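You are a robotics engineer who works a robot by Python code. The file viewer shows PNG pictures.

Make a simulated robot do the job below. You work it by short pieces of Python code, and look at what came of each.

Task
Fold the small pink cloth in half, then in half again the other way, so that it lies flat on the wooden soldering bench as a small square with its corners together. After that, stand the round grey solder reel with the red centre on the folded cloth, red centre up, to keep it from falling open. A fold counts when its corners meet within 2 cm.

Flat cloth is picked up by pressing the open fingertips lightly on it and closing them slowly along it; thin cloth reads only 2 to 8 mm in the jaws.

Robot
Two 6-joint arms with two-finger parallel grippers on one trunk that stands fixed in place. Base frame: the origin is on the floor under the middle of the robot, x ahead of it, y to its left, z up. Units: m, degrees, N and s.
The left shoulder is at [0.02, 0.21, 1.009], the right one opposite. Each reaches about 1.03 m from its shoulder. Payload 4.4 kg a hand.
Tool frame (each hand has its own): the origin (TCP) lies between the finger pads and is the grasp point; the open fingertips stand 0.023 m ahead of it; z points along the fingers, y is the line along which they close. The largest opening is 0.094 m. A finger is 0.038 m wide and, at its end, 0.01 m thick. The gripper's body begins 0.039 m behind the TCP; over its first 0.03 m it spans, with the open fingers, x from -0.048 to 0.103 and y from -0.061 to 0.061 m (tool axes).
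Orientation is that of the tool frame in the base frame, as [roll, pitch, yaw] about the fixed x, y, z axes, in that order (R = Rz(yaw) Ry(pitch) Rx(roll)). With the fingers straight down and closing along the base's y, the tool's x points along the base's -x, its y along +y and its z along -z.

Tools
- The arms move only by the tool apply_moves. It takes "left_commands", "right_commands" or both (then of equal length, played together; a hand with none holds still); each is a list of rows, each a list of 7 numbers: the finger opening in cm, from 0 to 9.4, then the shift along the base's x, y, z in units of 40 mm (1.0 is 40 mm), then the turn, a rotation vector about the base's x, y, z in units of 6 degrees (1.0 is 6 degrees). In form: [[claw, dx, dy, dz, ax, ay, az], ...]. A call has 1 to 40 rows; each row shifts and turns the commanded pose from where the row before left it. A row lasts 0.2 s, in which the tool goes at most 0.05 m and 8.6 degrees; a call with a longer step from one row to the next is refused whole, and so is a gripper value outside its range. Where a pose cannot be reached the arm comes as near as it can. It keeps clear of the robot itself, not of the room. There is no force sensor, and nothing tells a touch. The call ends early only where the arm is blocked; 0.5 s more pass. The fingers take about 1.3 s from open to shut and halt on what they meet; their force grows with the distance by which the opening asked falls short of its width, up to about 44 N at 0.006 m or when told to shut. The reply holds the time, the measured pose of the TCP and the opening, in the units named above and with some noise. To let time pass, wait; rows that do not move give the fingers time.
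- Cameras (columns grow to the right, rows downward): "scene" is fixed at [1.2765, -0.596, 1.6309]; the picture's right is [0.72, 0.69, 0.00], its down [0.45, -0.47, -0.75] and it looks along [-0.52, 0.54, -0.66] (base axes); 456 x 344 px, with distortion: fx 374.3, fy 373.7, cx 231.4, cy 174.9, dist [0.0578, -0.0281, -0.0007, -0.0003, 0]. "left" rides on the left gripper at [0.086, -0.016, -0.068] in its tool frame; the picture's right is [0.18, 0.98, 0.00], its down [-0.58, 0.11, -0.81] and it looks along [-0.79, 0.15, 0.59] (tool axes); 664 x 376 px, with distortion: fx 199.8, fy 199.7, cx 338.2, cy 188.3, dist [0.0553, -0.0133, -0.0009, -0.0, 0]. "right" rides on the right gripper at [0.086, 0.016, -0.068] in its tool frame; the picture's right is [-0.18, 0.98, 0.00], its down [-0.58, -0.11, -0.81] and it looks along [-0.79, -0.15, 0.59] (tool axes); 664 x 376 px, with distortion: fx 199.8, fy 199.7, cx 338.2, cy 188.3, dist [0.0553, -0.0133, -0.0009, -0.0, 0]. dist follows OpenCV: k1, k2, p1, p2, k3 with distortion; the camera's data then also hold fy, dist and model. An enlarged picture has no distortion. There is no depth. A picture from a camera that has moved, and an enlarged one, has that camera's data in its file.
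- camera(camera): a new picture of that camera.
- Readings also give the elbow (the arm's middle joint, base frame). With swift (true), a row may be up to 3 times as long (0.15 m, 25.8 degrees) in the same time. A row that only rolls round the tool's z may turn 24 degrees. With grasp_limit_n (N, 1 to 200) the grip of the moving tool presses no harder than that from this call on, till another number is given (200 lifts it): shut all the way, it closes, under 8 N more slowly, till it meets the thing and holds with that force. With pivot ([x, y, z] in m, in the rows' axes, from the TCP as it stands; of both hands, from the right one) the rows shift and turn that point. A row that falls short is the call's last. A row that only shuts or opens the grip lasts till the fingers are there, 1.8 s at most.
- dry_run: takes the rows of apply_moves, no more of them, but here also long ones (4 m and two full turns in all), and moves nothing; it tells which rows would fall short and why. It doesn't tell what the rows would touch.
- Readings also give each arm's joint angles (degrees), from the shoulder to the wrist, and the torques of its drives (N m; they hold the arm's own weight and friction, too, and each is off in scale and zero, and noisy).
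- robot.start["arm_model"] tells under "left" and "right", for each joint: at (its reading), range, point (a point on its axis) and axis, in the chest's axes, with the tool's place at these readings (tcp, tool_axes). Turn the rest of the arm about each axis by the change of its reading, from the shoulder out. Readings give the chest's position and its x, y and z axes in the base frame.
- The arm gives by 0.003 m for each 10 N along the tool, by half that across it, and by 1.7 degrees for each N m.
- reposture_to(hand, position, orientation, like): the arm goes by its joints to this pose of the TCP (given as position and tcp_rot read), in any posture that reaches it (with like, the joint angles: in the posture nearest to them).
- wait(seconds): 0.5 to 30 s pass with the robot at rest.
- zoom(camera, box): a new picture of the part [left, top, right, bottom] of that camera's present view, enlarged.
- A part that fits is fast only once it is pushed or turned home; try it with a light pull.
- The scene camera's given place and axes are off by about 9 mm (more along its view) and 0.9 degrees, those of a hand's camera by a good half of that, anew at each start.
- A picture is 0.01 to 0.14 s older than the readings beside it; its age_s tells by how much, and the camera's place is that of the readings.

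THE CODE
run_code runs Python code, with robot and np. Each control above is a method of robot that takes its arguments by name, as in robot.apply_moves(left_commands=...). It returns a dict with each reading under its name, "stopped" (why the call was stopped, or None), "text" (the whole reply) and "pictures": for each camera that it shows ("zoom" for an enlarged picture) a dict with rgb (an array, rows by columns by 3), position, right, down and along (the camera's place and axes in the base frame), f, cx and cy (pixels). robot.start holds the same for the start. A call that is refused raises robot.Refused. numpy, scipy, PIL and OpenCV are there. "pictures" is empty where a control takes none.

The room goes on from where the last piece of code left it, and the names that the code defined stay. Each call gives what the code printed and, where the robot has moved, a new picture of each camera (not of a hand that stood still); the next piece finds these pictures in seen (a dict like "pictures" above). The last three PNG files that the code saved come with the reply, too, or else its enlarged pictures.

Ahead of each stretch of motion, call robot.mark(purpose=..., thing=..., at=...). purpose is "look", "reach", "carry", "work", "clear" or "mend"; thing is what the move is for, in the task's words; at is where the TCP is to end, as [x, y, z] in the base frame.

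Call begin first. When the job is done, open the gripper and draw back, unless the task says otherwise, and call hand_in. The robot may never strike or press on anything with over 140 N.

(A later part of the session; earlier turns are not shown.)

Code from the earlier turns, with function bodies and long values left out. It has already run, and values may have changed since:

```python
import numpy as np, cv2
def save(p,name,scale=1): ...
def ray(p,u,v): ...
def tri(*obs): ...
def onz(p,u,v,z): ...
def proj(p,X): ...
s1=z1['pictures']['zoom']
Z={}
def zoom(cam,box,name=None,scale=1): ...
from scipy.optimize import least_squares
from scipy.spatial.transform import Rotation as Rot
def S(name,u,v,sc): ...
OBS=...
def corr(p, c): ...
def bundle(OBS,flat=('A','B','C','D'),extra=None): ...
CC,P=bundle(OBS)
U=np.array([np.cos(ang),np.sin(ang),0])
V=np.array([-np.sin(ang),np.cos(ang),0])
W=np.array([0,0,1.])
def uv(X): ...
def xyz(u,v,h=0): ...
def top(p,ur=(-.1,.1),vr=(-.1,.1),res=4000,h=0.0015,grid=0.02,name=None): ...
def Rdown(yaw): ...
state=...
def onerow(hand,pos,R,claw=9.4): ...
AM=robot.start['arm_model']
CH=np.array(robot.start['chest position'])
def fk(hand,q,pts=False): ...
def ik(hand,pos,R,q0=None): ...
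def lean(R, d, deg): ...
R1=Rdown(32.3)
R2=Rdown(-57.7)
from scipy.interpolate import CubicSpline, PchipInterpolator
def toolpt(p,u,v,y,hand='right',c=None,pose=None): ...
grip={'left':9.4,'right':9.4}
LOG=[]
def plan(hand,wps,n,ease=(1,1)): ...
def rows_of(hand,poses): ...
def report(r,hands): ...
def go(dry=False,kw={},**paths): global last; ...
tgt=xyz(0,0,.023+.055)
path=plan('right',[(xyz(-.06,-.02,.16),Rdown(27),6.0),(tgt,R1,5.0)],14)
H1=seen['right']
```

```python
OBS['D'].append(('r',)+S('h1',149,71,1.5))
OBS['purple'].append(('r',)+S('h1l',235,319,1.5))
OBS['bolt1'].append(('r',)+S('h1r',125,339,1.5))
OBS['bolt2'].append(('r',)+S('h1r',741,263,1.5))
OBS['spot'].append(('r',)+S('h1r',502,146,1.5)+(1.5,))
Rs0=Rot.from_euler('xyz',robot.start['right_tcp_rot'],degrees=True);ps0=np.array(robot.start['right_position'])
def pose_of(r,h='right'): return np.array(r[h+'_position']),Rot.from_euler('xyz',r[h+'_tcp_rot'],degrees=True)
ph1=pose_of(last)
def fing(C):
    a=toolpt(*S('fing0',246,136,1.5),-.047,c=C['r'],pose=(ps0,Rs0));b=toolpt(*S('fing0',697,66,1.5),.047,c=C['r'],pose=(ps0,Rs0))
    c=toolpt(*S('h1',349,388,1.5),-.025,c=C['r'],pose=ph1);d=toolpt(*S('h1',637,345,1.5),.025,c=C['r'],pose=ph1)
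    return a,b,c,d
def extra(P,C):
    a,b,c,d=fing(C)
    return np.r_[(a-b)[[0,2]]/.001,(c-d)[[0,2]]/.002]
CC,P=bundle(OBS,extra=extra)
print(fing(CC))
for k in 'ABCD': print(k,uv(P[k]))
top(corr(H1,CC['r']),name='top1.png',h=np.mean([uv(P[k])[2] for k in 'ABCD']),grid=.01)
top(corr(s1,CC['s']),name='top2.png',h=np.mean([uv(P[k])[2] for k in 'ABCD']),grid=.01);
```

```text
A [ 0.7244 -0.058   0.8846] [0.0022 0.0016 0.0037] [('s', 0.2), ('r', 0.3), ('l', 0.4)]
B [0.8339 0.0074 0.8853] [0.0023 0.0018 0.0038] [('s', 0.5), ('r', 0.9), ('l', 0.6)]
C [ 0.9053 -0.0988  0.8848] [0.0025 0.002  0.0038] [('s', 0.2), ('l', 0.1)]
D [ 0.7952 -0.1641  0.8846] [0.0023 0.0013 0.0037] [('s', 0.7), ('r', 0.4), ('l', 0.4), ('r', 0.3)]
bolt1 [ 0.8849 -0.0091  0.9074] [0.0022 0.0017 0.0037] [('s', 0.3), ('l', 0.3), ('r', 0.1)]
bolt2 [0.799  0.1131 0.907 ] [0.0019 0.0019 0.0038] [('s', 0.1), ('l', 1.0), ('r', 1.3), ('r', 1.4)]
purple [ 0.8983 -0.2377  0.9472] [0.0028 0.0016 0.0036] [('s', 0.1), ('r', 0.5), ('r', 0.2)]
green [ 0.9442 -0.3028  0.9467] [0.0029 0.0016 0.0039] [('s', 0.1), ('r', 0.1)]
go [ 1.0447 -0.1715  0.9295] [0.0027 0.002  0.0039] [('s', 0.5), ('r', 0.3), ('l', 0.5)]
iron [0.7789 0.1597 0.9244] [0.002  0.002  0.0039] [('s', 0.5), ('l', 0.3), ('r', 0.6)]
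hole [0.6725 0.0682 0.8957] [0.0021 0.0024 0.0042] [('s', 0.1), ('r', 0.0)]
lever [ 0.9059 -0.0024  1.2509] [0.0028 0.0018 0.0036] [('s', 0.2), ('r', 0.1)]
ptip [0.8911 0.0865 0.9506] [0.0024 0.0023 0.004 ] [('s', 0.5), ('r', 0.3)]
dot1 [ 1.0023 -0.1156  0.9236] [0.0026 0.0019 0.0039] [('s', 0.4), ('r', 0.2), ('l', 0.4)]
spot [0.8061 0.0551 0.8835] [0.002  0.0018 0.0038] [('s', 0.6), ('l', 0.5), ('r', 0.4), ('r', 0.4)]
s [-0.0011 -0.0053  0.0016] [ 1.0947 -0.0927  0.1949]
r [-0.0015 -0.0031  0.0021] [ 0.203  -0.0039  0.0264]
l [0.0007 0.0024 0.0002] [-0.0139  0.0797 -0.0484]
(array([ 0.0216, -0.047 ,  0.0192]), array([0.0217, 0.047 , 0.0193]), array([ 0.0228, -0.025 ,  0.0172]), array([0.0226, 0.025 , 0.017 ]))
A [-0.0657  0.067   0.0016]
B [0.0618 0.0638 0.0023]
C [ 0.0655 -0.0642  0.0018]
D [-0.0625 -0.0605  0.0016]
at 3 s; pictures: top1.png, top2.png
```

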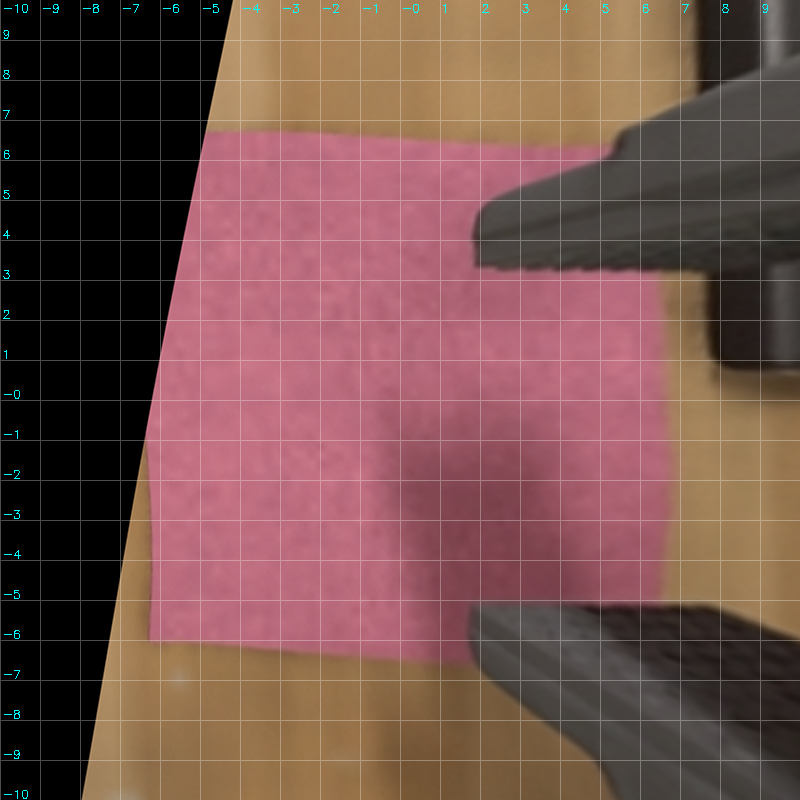

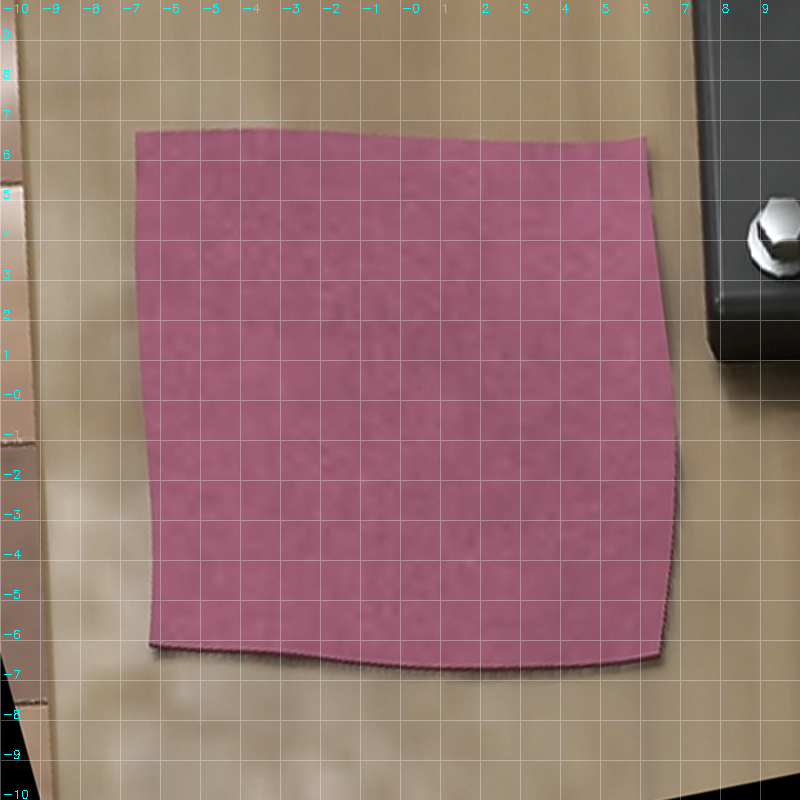

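```python
r=robot.camera(camera='right');print(r.keys());print(r['text'])
def sense(n=6,h='right'):
    rs=[robot.camera(camera=h) for i in range(n)]
    p=np.array([r[h+'_position'] for r in rs]);t=np.array([r[h+'_joint torques'] for r in rs])
    print('uvh',uv(p.mean(0)),'err',((p.mean(0)-state[h][0])*1000).round(2),'sd',(p.std(0)*1000).round(2),'tq',t.mean(0).round(2),'sd',t.std(0).round(2),'clock',rs[-1]['clock'])
    return rs
if 'right_position' in r: rs=sense()
```

```text
dict_keys(['stopped', 'text', 'taken', 'pictures'])
taken
at 3 s; pictures: none, as the robot has not moved
```

```python
for i in range(3): print(robot.camera(camera='right')['pictures']['right']['position'])
tgt=xyz(.002,.001,.023+.008)
robot.mark(purpose='reach',thing='small pink cloth',at=xyz(.002,.001,.023).tolist())
path=plan('right',[(tgt,R1,5.0)],6)
r=go(right=path)
for i in range(2): print(robot.camera(camera='right')['pictures']['right']['position'])
H2=zoom('right',[220,60,460,230],'h2',1.5)
zoom('scene',[205,180,285,255],'s2',2)
```

```text
[ 0.7346 -0.114   1.029 ]
[ 0.7346 -0.114   1.029 ]
[ 0.7346 -0.114   1.029 ]
right uvh [0.0008 0.0009 0.029 ] err mm [-0.9 -0.7 -2. ] rot err [-0.16  0.25 -0.1 ] w 0.0501 
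  q [-15.5, 67.6, 0.0, 49.3, -20.6, 70.2, -8.4] tq [-13.59, -41.75, -0.59, -11.28, -1.0, 0.16, -0.14]
clock 4.8 stopped None
[ 0.7364 -0.1102  0.9824]
[ 0.7364 -0.1102  0.9824]
at 5 s; pictures: scene, right, h2.png, s2.png
```

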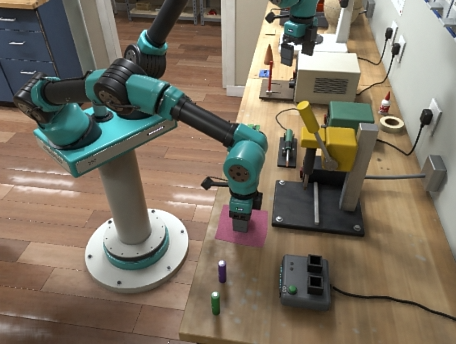

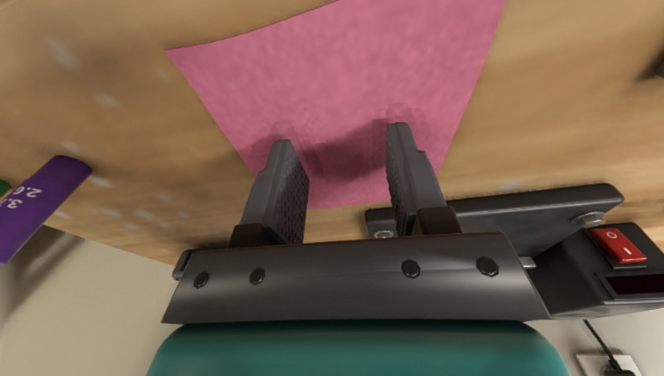

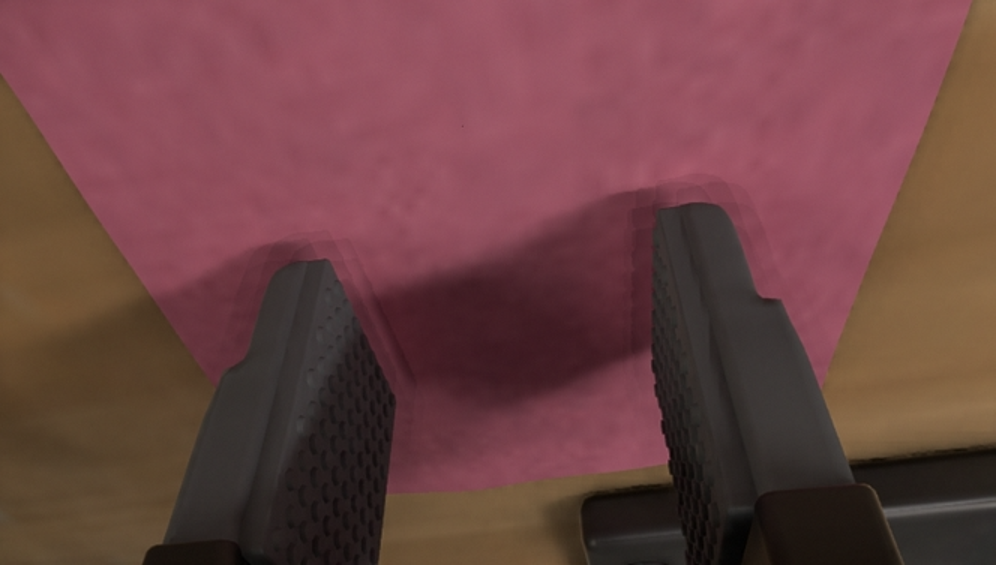

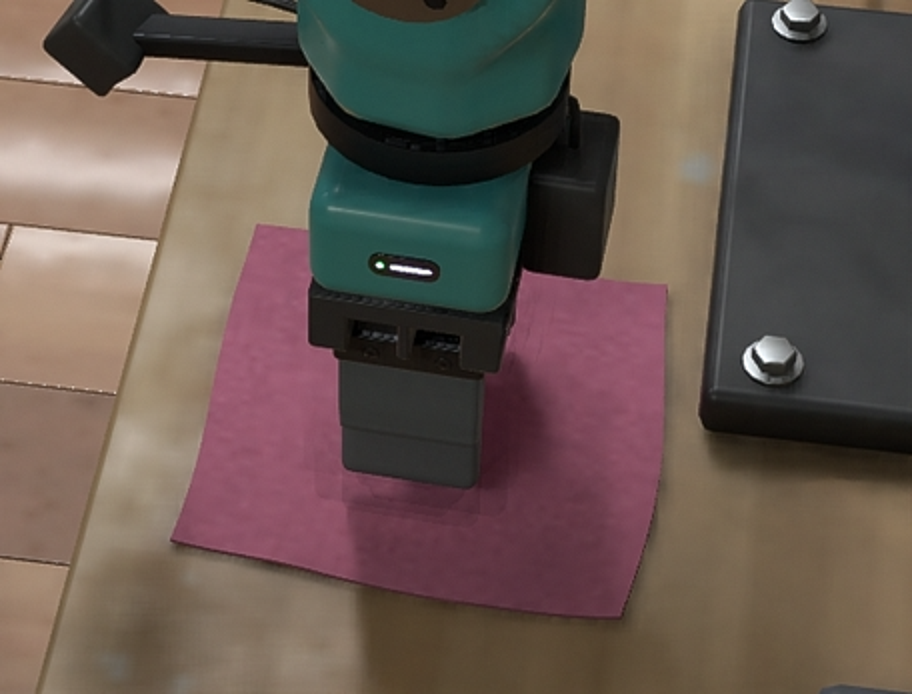

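```python
path=plan('right',[(xyz(.002,.001,.0255),R1,5.0)],3)
r=go(right=path)
zoom('right',[220,60,460,230],'h3',1.5)
```

```text
right uvh [0.0015 0.001  0.0237] err mm [-0.4 -0.2 -1.8] rot err [-0.16  0.25 -0.1 ] w 0.0501 
  q [-15.3, 68.0, 0.0, 49.2, -20.7, 69.8, -8.4] tq [-13.17, -41.24, -0.21, -10.31, -1.0, 0.03, 0.15]
clock 5.8 stopped None
at 6 s; pictures: scene, right, h3.png
```

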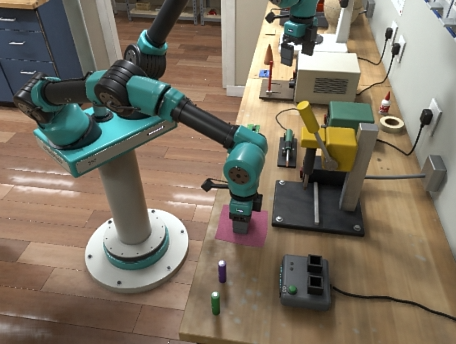

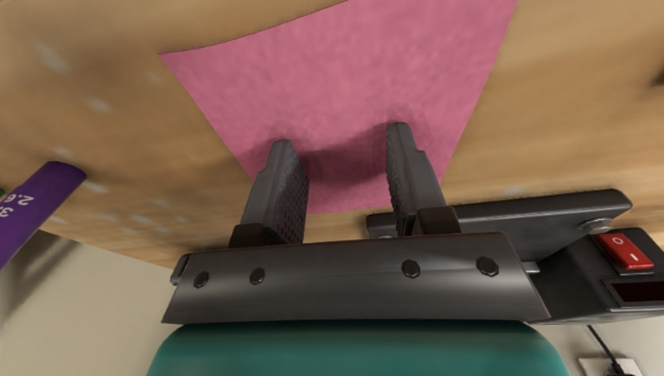

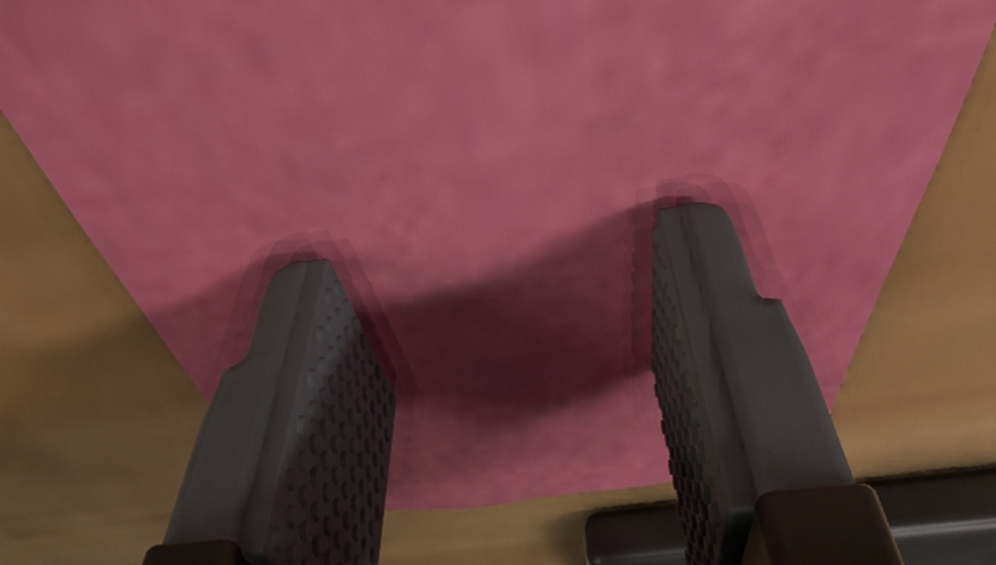

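```python
path=plan('right',[(xyz(.002,.001,.023),R1,5.0)],2)
r=go(right=path)
zoom('right',[220,60,460,230],'h4',1.5)
```

```text
right uvh [0.0012 0.0004 0.0249] err mm [-0.4 -0.9  1.9] rot err [-0.16  0.25 -0.1 ] w 0.0501 
  q [-15.3, 67.8, 0.0, 49.7, -20.7, 69.5, -8.3] tq [-13.43, -41.03, 0.15, -10.19, -0.98, 0.05, -0.04]
clock 6.4 stopped None
at 6 s; pictures: scene, h4.png
```

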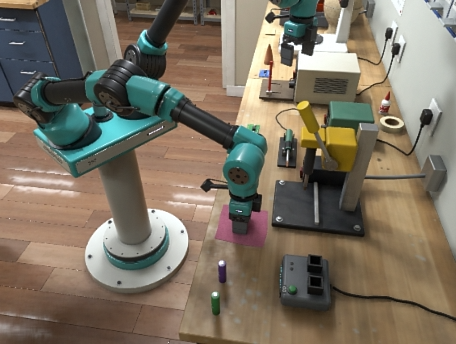

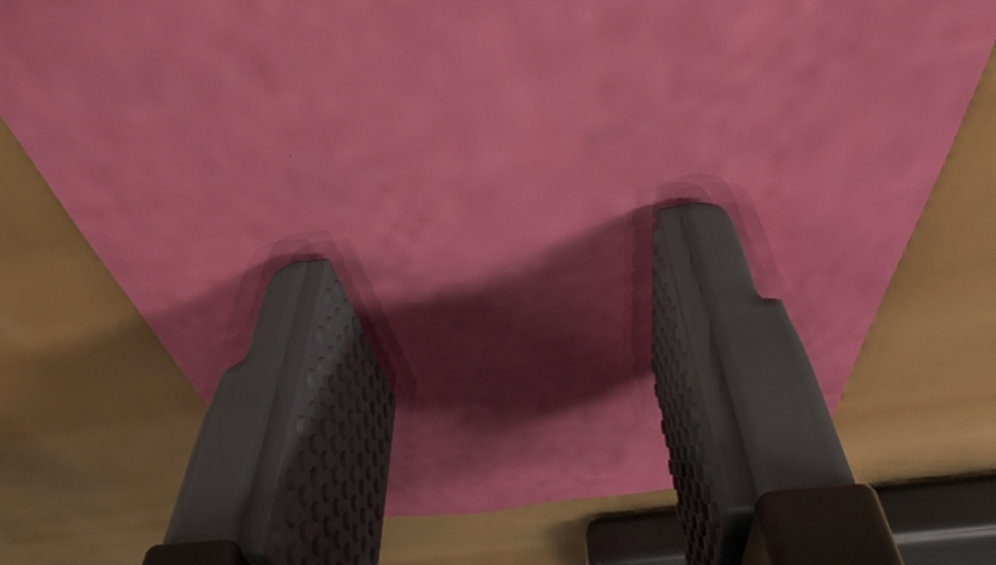

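```python
def pinkmask(rgb):
    a=rgb.astype(float);return (a[...,2]-a[...,1])/(a.sum(2)+1)
def edge_v(p,col,r0,r1):
    m=cv2.GaussianBlur(pinkmask(p['rgb']),(0,0),1.0)[r0:r1,col-4:col+5].mean(1)
    t=(m[:3].mean()+m[-3:].mean())/2;i=np.where((m[:-1]-t)*(m[1:]-t)<=0)[0][0]
    return r0+i+(t-m[i])/(m[i+1]-m[i])
def edge_u(p,row,c0,c1):
    m=cv2.GaussianBlur(pinkmask(p['rgb']),(0,0),1.0)[row-2:row+3,c0:c1].mean(0)
    t=(m[:3].mean()+m[-3:].mean())/2;i=np.where((m[:-1]-t)*(m[1:]-t)<=0)[0][0]
    return c0+i+(t-m[i])/(m[i+1]-m[i])
for k,r in zip(['h2','h3','h4'],LOG[-3:]):
    p=Z[k];a,b=edge_u(p,150,30,100),edge_u(p,150,570,650)
    print(k,round(edge_v(p,320,305,365),2),round(a,2),round(b,2),round(b-a,2),uv(fk('right',r['right_joint angles'])[0]))
```

```text
h2 326.43 67.46 589.41 521.95 [-0.0003  0.0012  0.0311]
h3 337.71 52.8 606.18 553.38 [ 0.0003 -0.0001  0.0256]
h4 341.79 50.12 610.08 559.95 [-0.0006  0.0004  0.0252]
at 6 s; pictures: none, as the robot has not moved
```

```python
robot.mark(purpose='work',thing='small pink cloth',at=xyz(.002,.001,.0225).tolist())
p=xyz(.002,.001,.0225)
r=go(right=[(p,R1,c) for c in np.linspace(5,3,6)[1:]],kw=dict(grasp_limit_n=20))
zoom('scene',[205,180,285,255],'s2',2)
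zoom('right',[150,0,530,240],'h5',1.5)
```

```text
right uvh [0.0011 0.0013 0.0239] err mm [-0.9 -0.2  1.4] rot err [-0.16  0.25 -0.1 ] w 0.0298 
  q [-15.3, 68.0, 0.0, 49.5, -20.7, 69.5, -8.4] tq [-13.17, -41.2, 0.2, -11.09, -0.95, 0.08, 0.05]
clock 7.8 stopped None
at 8 s; pictures: scene, right, s2.png, h5.png
```

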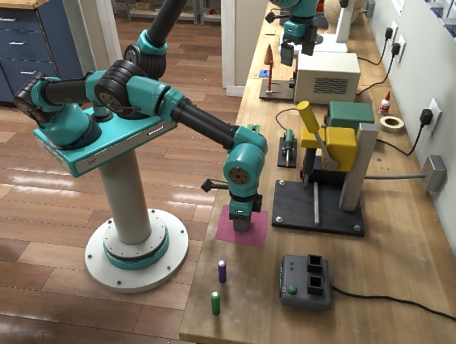

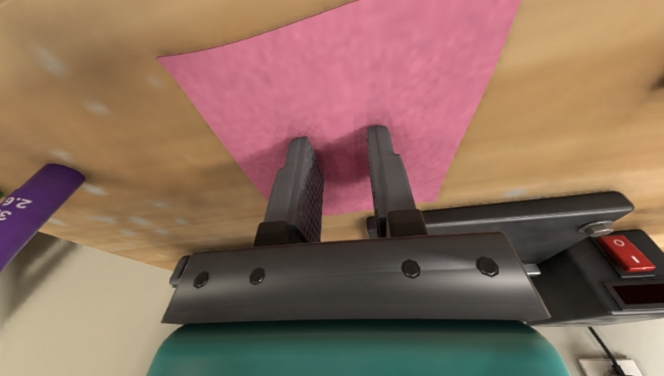

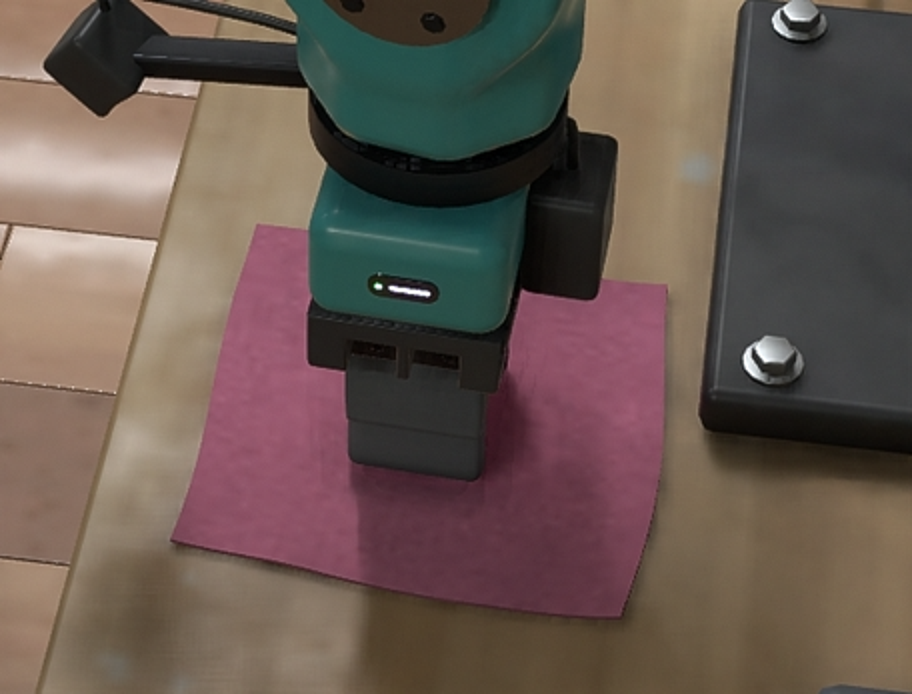

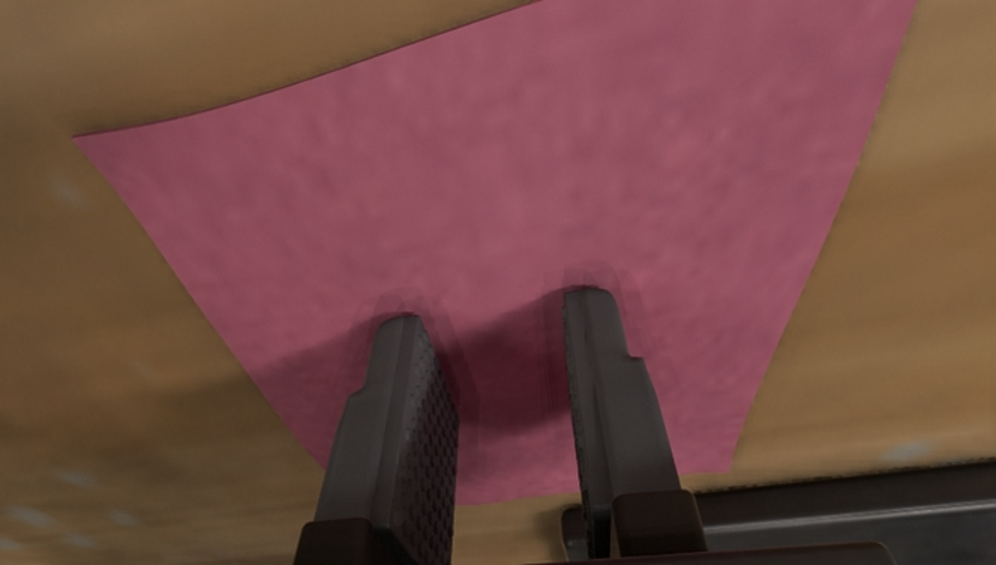

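```python
zoom('right',[220,60,460,230],'h6',1.5)
for k in ['h2','h3','h4','h6']:
    p=Z[k];a,b=edge_u(p,150,30,100),edge_u(p,150,570,650)
    print(k,round(edge_v(p,340,305,365),2),round(a,2),round(b,2),round(b-a,2))
print(uv(fk('right',last['right_joint angles'])[0]))
zoom('right',[270,110,410,190],'h7',1.5)
```

```text
h2 323.17 67.46 589.41 521.95
h3 334.64 52.8 606.18 553.38
h4 338.75 50.12 610.08 559.95
h6 339.25 46.96 611.19 564.23
[0.0001 0.0007 0.0238]
at 8 s; pictures: h6.png, h7.png
```

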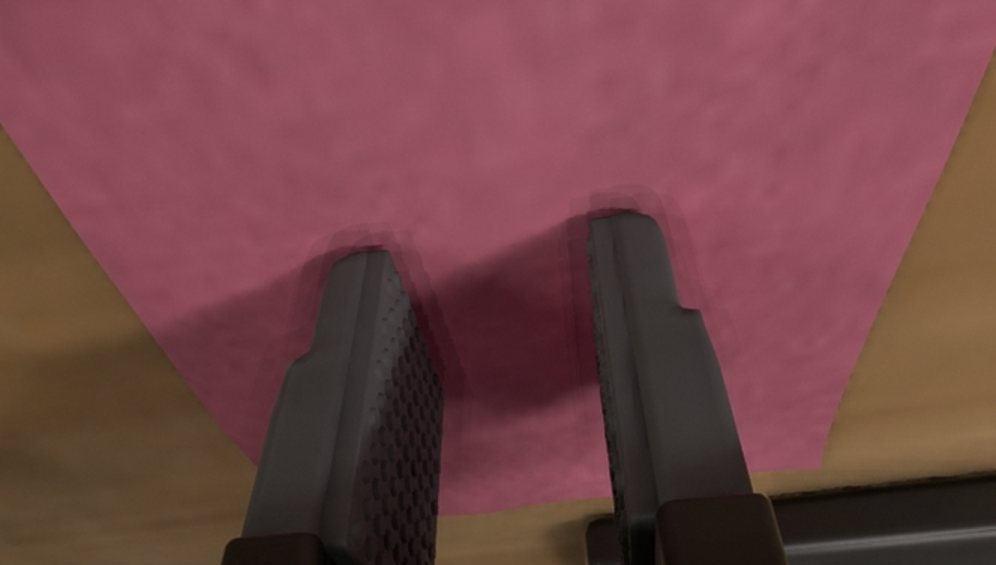

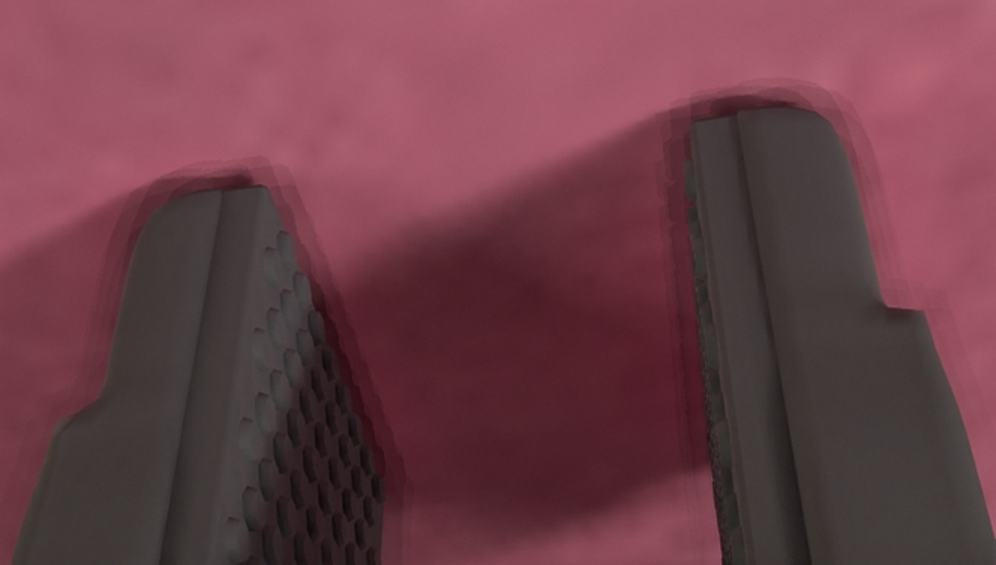

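```python
robot.mark(purpose='mend',thing='small pink cloth',at=xyz(.002,.001,.0195).tolist())
r=go(right=[(xyz(.002,.001,h),R1,5.0) for h in (.0225,.0215,.0205,.0195)])
zoom('right',[220,60,460,230],'h8',1.5)
for k in ['h6','h8']:
    p=Z[k];a,b=edge_u(p,150,25,100),edge_u(p,150,570,655)
    print(k,round(edge_v(p,340,305,365),2),round(a,2),round(b,2),round(b-a,2))
print(uv(fk('right',last['right_joint angles'])[0]))
zoom('right',[270,110,410,190],'h7',1.5)
```

```text
right uvh [0.001  0.0006 0.0212] err mm [-0.6 -0.8  1.7] rot err [-0.16  0.25 -0.1 ] w 0.0504 
  q [-15.2, 68.2, 0.0, 49.4, -20.7, 69.4, -8.4] tq [-12.32, -38.72, -0.46, -10.69, -0.86, 0.02, -0.02]
clock 9.5 stopped None
h6 339.25 46.92 611.2 564.29
h8 343.04 40.74 616.38 575.64
[0.0003 0.0001 0.0213]
at 10 s; pictures: scene, right, h8.png, h7.png
```

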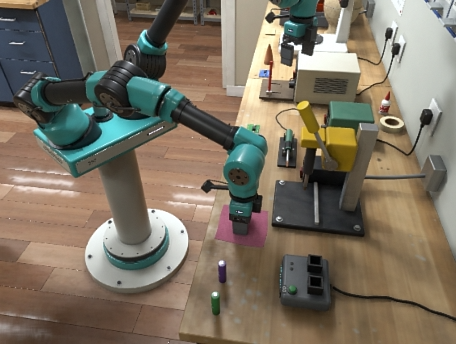

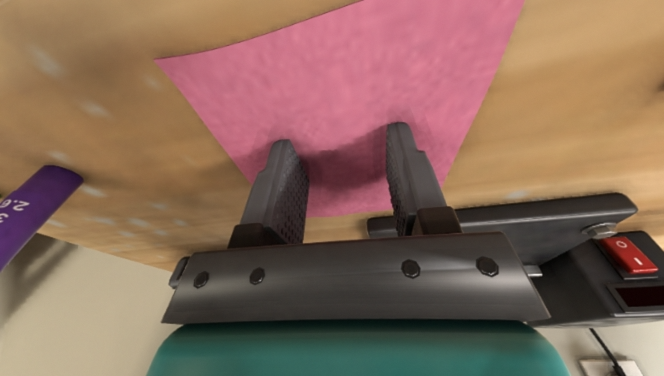

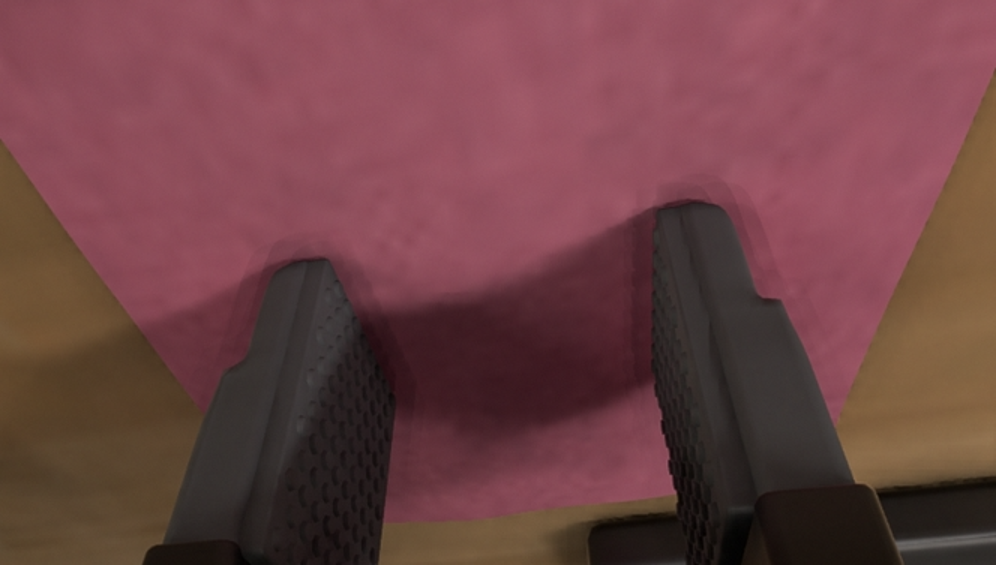

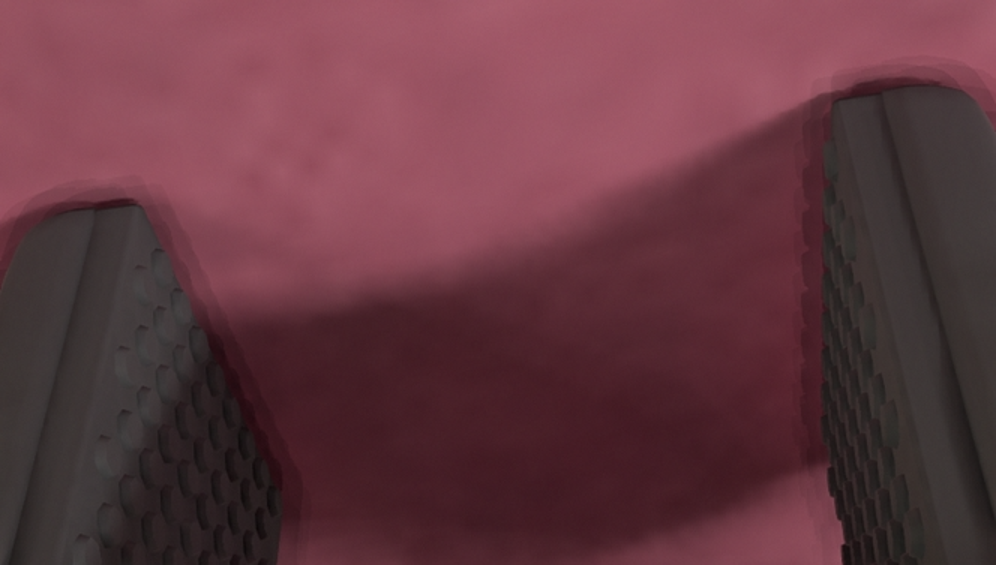

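```python
p=xyz(.002,.001,.019)
robot.mark(purpose='work',thing='small pink cloth',at=p.tolist())
r=go(right=[(p,R1,c) for c in np.linspace(5,3,6)[1:]])
zoom('scene',[205,180,285,255],'s2',2)
```

```text
right uvh [0.001  0.0006 0.0212] err mm [-0.6 -0.8  2.2] rot err [ 0.   0.  -0.1] w 0.0301 
  q [-15.2, 68.0, 0.0, 49.7, -20.8, 69.0, -8.3] tq [-12.01, -37.98, -0.1, -10.73, -0.74, 0.14, 0.05]
clock 11.9 stopped None
at 12 s; pictures: scene, right, s2.png
```

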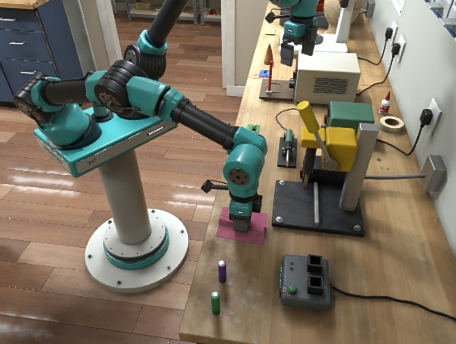

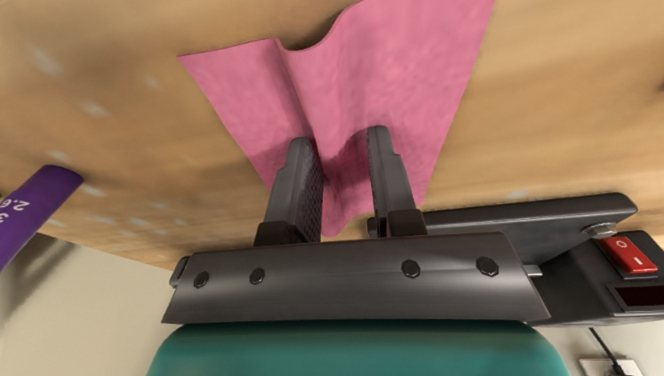

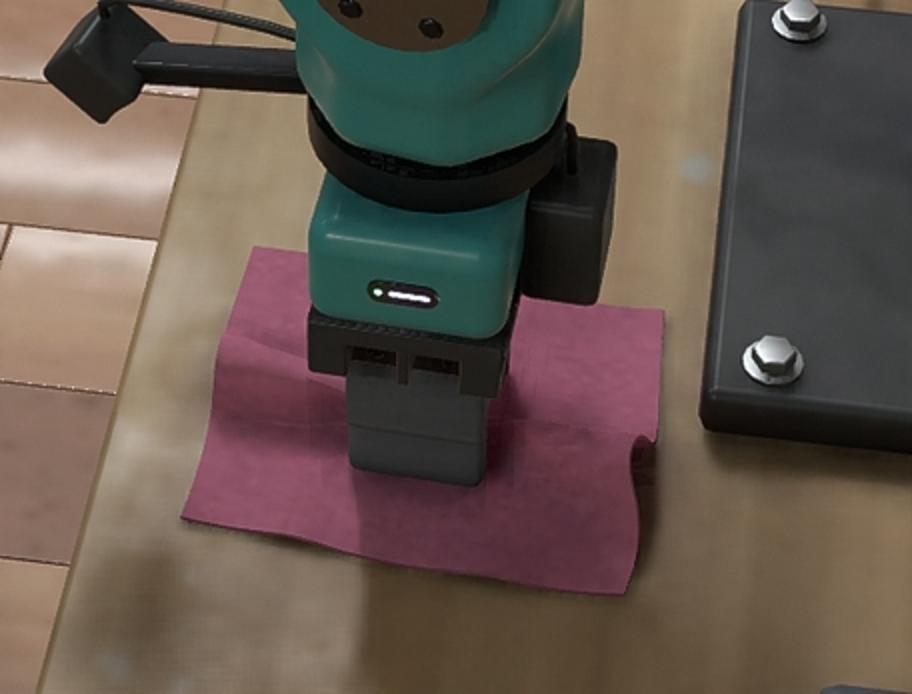

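```python
r=go(right=[(p,R1,c) for c in [2.6,2.2,1.8,1.4,1.0,0.5,0,0]])
zoom('scene',[205,180,285,255],'s2',2)
zoom('right',[150,0,530,240],'h5',1.5)
```

```text
right uvh [0.001  0.001  0.0213] err mm [-0.8 -0.5  2.3] rot err [-0.03 -0.14 -0.1 ] w 0.0027 
  q [-15.2, 67.9, 0.0, 49.9, -20.8, 68.9, -8.3] tq [-12.26, -38.7, -0.33, -9.01, -0.77, 0.11, 0.14]
clock 15.7 stopped None
at 16 s; pictures: scene, right, s2.png, h5.png
```

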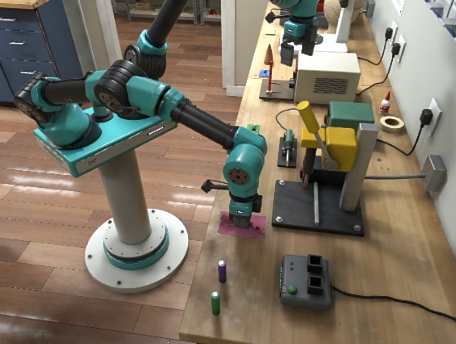

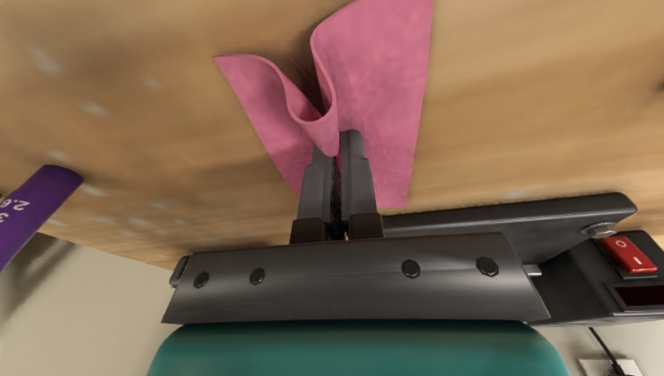

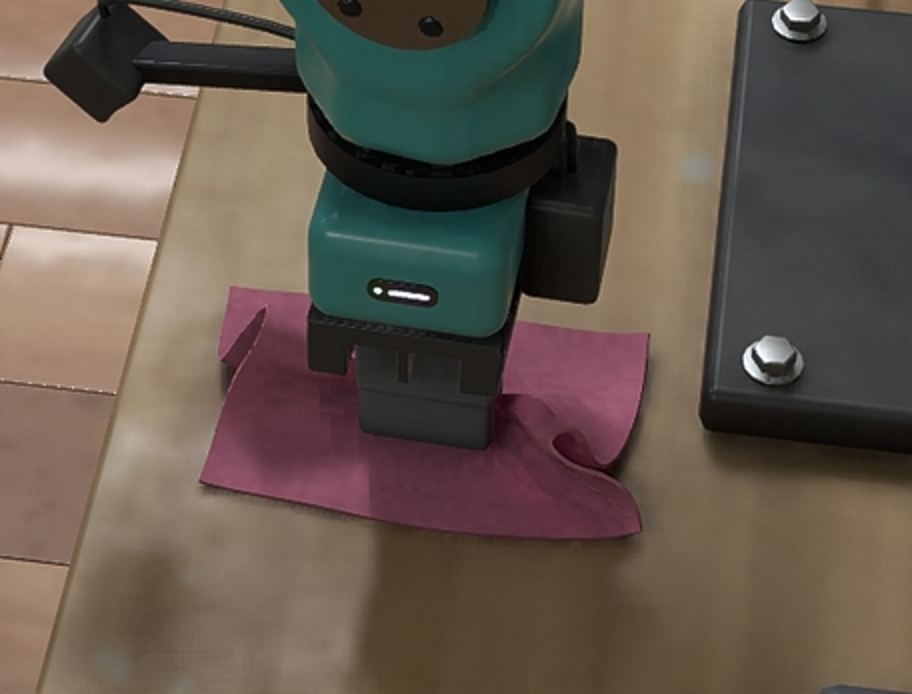

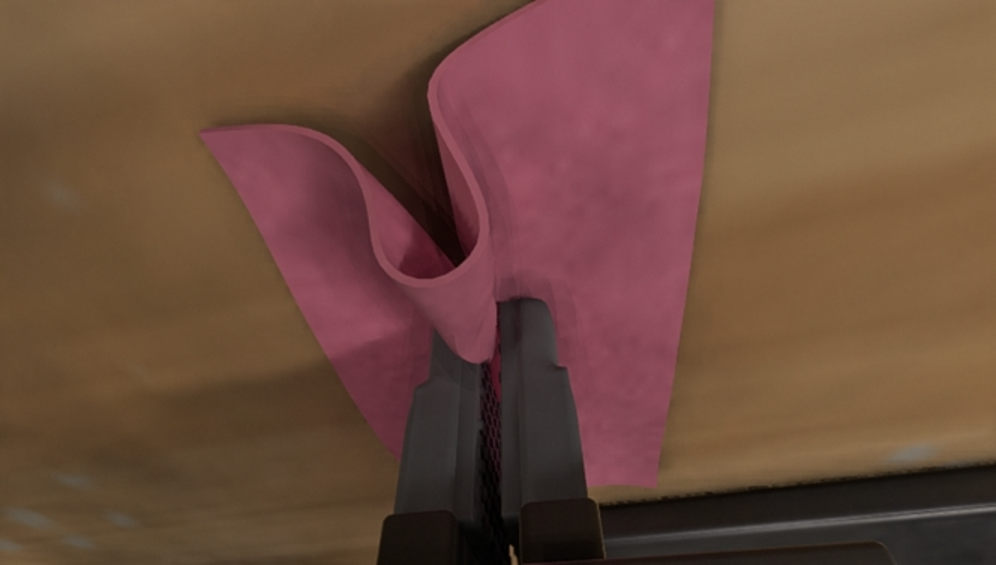

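```python
HB=-0.003
def tip(u,v,h,R): return xyz(u,v,h+HB)-R.apply([0,0,.023])
Ra=lean(R1,V,15)
wp=[(tip(.002,.001,.025,lean(R1,V,3)),lean(R1,V,3),0),(tip(.0,.008,.055,Ra),Ra,0)]
robot.mark(purpose='work',thing='small pink cloth',at=wp[-1][0].tolist())
r=go(right=plan('right',wp,9))
zoom('scene',[205,180,285,255],'s2',2)
zoom('right',[150,0,530,240],'h5',1.5)
```

```text
right uvh [-0.0008  0.0145  0.0739] err mm [-1.   0.1 -0.3] rot err [ 0.12  0.19 -0.1 ] w 0.0027 
  q [-19.5, 62.2, 0.0, 60.8, -37.1, 65.7, 4.1] tq [-12.76, -39.37, -0.51, -11.74, -1.17, 0.3, -0.05]
clock 17.8 stopped None
at 19 s; pictures: scene, right, s2.png, h5.png
```

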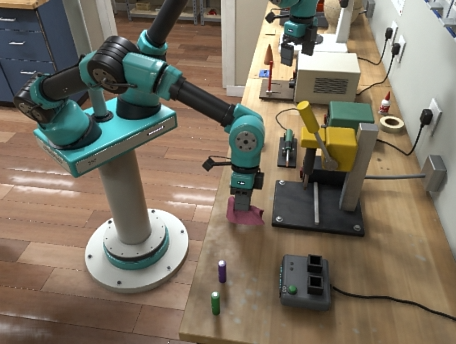

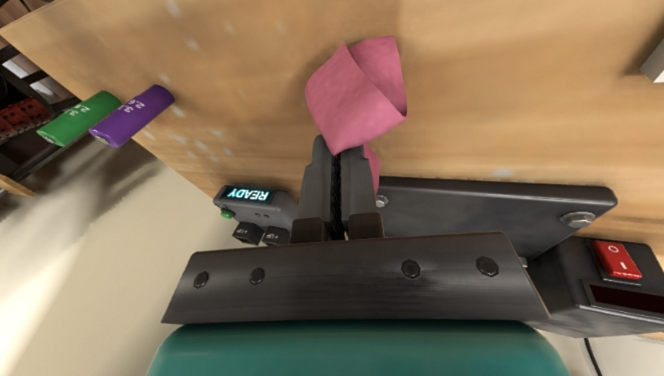

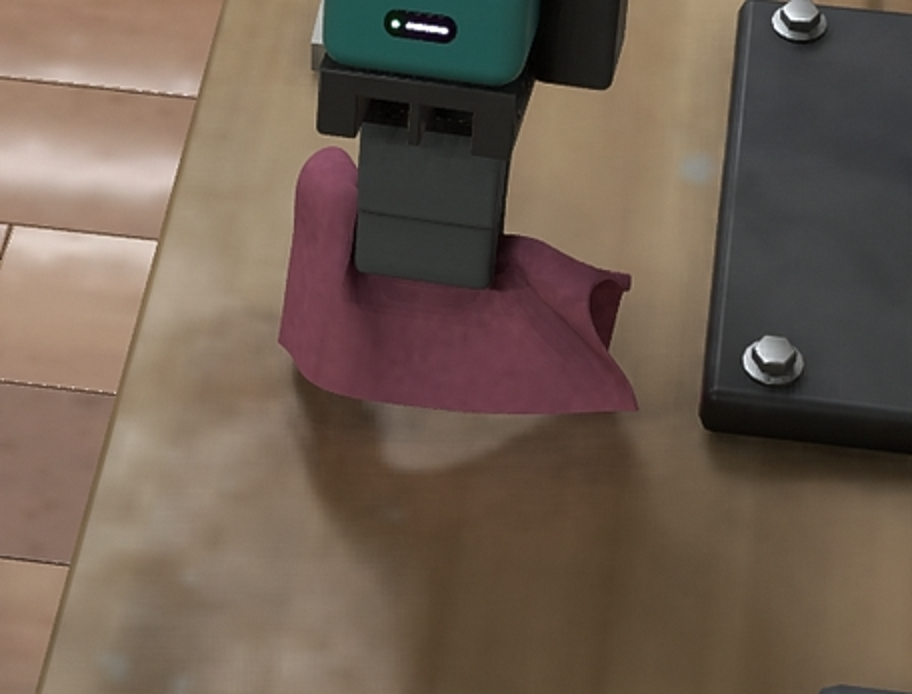

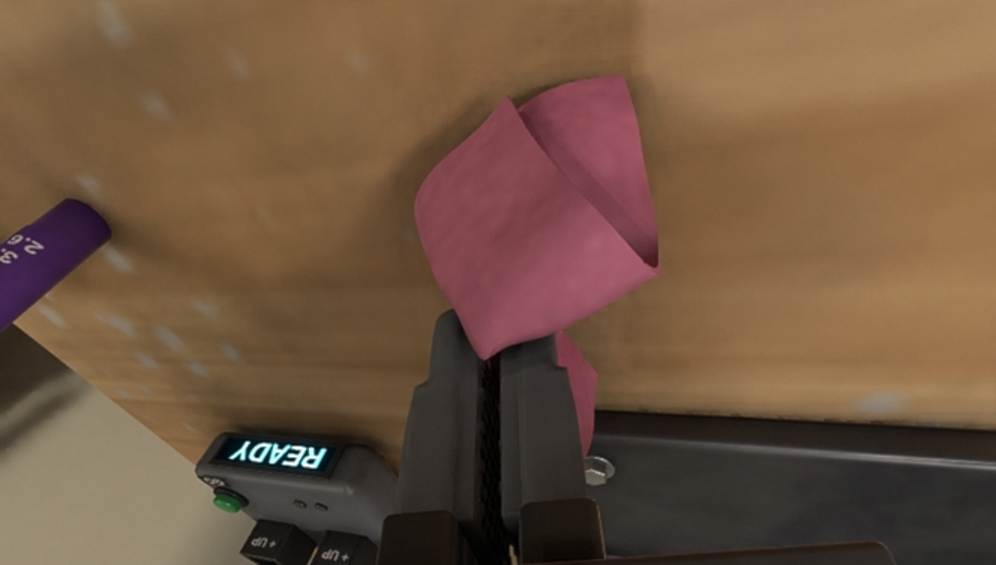

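```python
L=robot.camera(camera='left')['pictures']['left']
c=proj(corr(L,CC['l']),xyz(0,0.01,.035))[0];print(c)
zoom('left',[max(0,c[0]-75),max(0,c[1]-65),c[0]+75,c[1]+65],'l1',1.5)
zoom('right',[280,20,440,200],'h5',1.5)
zoom('scene',[218,185,274,232],'s2',2)
```

```text
[61.9833 80.4801]
at 19 s; pictures: l1.png, h5.png, s2.png
```

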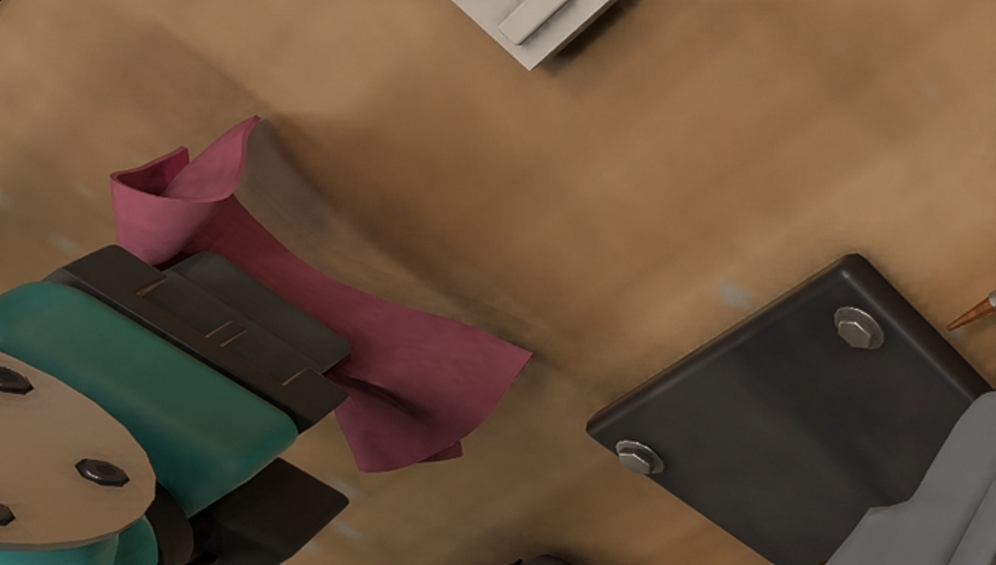

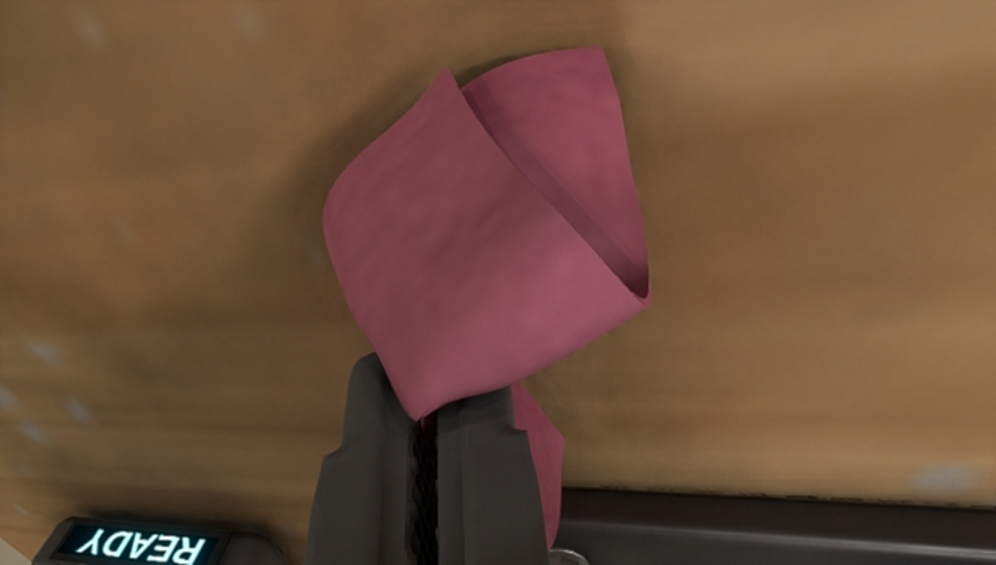

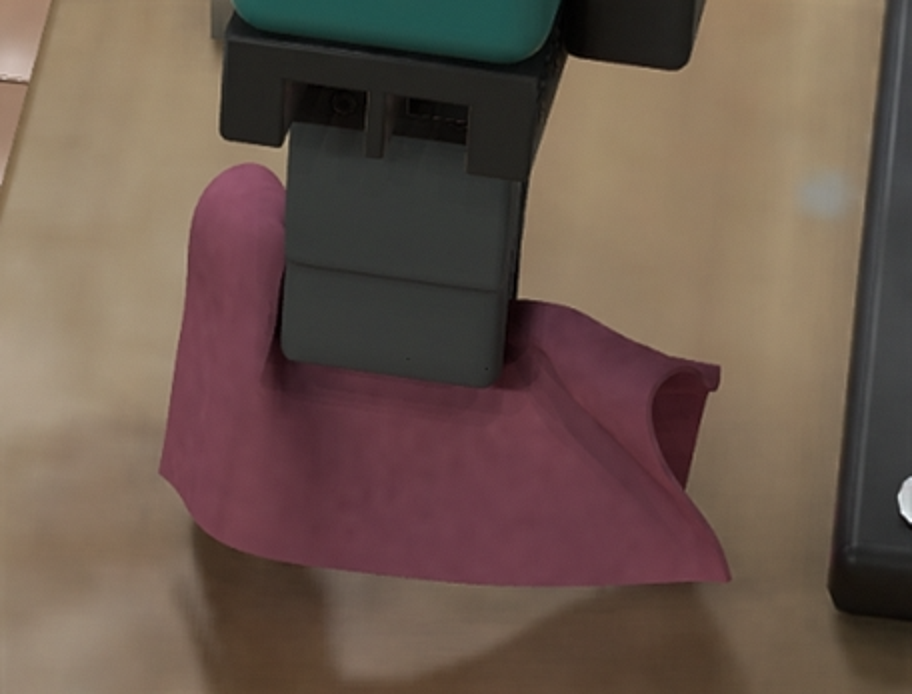

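```python
def Sc(name,cam,u,v,sc):
    p,a,b=S(name,u,v,sc);return (corr(p,CC[cam]),a,b)
def T(name,*obs):
    X,e=tri(*obs);x=uv(X);x[2]-=HB;print(name,(x*100).round(1),e);return x
T('A',Sc('h5','r',603,47,1.5),Sc('l1','l',259,117,1.5))
T('D',Sc('h5','r',446,68,1.5),Sc('l1','l',188,148,1.5),Sc('s2','s',160,472,2))
T('crease-',Sc('h5','r',650,298,1.5),Sc('l1','l',170,200,1.5),Sc('s2','s',240,165,2))
T('B',Sc('l1','l',532,353,1.5),Sc('s2','s',718,375,2))
T('C',Sc('l1','l',461,455,1.5),Sc('s2','s',730,579,2))
T('crease+',Sc('l1','l',362,470,1.5),Sc('s2','s',665,385,2))
# body corners
T('body',Sc('l1','l',349,394,1.5),Sc('s2','s',530,100,2))
for (u,v) in [(162,322),(549,317),(192,253),(507,233)]:
    o,d=ray(corr(H1,CC['r']),u,v);o=ph1[1].inv().apply(o-ph1[0]);d=ph1[1].inv().apply(d)
    print([ (o+d*(x-o[0])/d[0]).round(4) for x in (.022,.026,.03)])
```

```text
A [-4.3  3.1  0.8] [0.0017, 0.0017]
D [-4.6  0.7  1.8] [0.0017, 0.0017, 0.0001]
crease- [-3.6  4.2  6.4] [0.0015, 0.003, 0.0022]
B [4.9 4.1 2.8] [0.0029, 0.0029]
C [ 6.2 -2.3  4.4] [0.0001, 0.0001]
crease+ [ 4.6 -1.3  7.9] [0.0012, 0.0012]
body [2.  4.2 9. ] [0.0046, 0.0046]
[array([ 0.022 , -0.0532, -0.0597]), array([ 0.026, -0.049, -0.06 ]), array([ 0.03  , -0.0449, -0.0603])]
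[array([ 0.022 ,  0.049 , -0.0601]), array([ 0.026 ,  0.0467, -0.0604]), array([ 0.03  ,  0.0444, -0.0607])]
[array([ 0.022 , -0.0536, -0.0391]), array([ 0.026 , -0.0494, -0.0407]), array([ 0.03  , -0.0453, -0.0423])]
[array([ 0.022 ,  0.0499, -0.04  ]), array([ 0.026 ,  0.0476, -0.0416]), array([ 0.03  ,  0.0452, -0.0431])]
at 19 s; pictures: none, as the robot has not moved
```

```python
def L1(a): return lean(R1,V,a)
wp=[(tip(-.001,.03,.042,L1(25)),L1(25),0),(tip(-.002,.058,.030,L1(34)),L1(34),0)]
path=plan('right',wp,10)
go(dry=True,right=path)
robot.mark(purpose='work',thing='small pink cloth',at=wp[-1][0].tolist())
r=go(right=path)
def looks(u,v,h=.02,rb=[170,0,520,230]):
    S0=corr(robot.start['pictures']['scene'],CC['s']);c=proj(S0,xyz(u,v,h))[0]
    zoom('scene',[c[0]-36,c[1]-28,c[0]+36,c[1]+28],'s2',2)
    L=robot.camera(camera='left')['pictures']['left'];c=proj(corr(L,CC['l']),xyz(u,v,h))[0]
    zoom('left',[max(0,c[0]-85),max(0,c[1]-70),min(664,c[0]+85),min(376,c[1]+70)],'l1',1.5)
    zoom('right',rb,'h5',1.5)
looks(0,.04)
```

```text
right_commands 10 max step 0.009455174093011571 2.895681465110046
every row is in reach
right uvh [-0.0038  0.071   0.0463] err mm [-1.6 -0.9  0.2] rot err [ 0.02 -0.22 -0.  ] w 0.0027 
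  q [-24.2, 62.2, 0.0, 76.8, -61.8, 63.3, 29.5] tq [-12.23, -39.28, -0.64, -9.53, -1.06, 0.4, 0.02]
clock 20.9 stopped None
at 22 s; pictures: scene, right, s2.png, l1.png, h5.png
```

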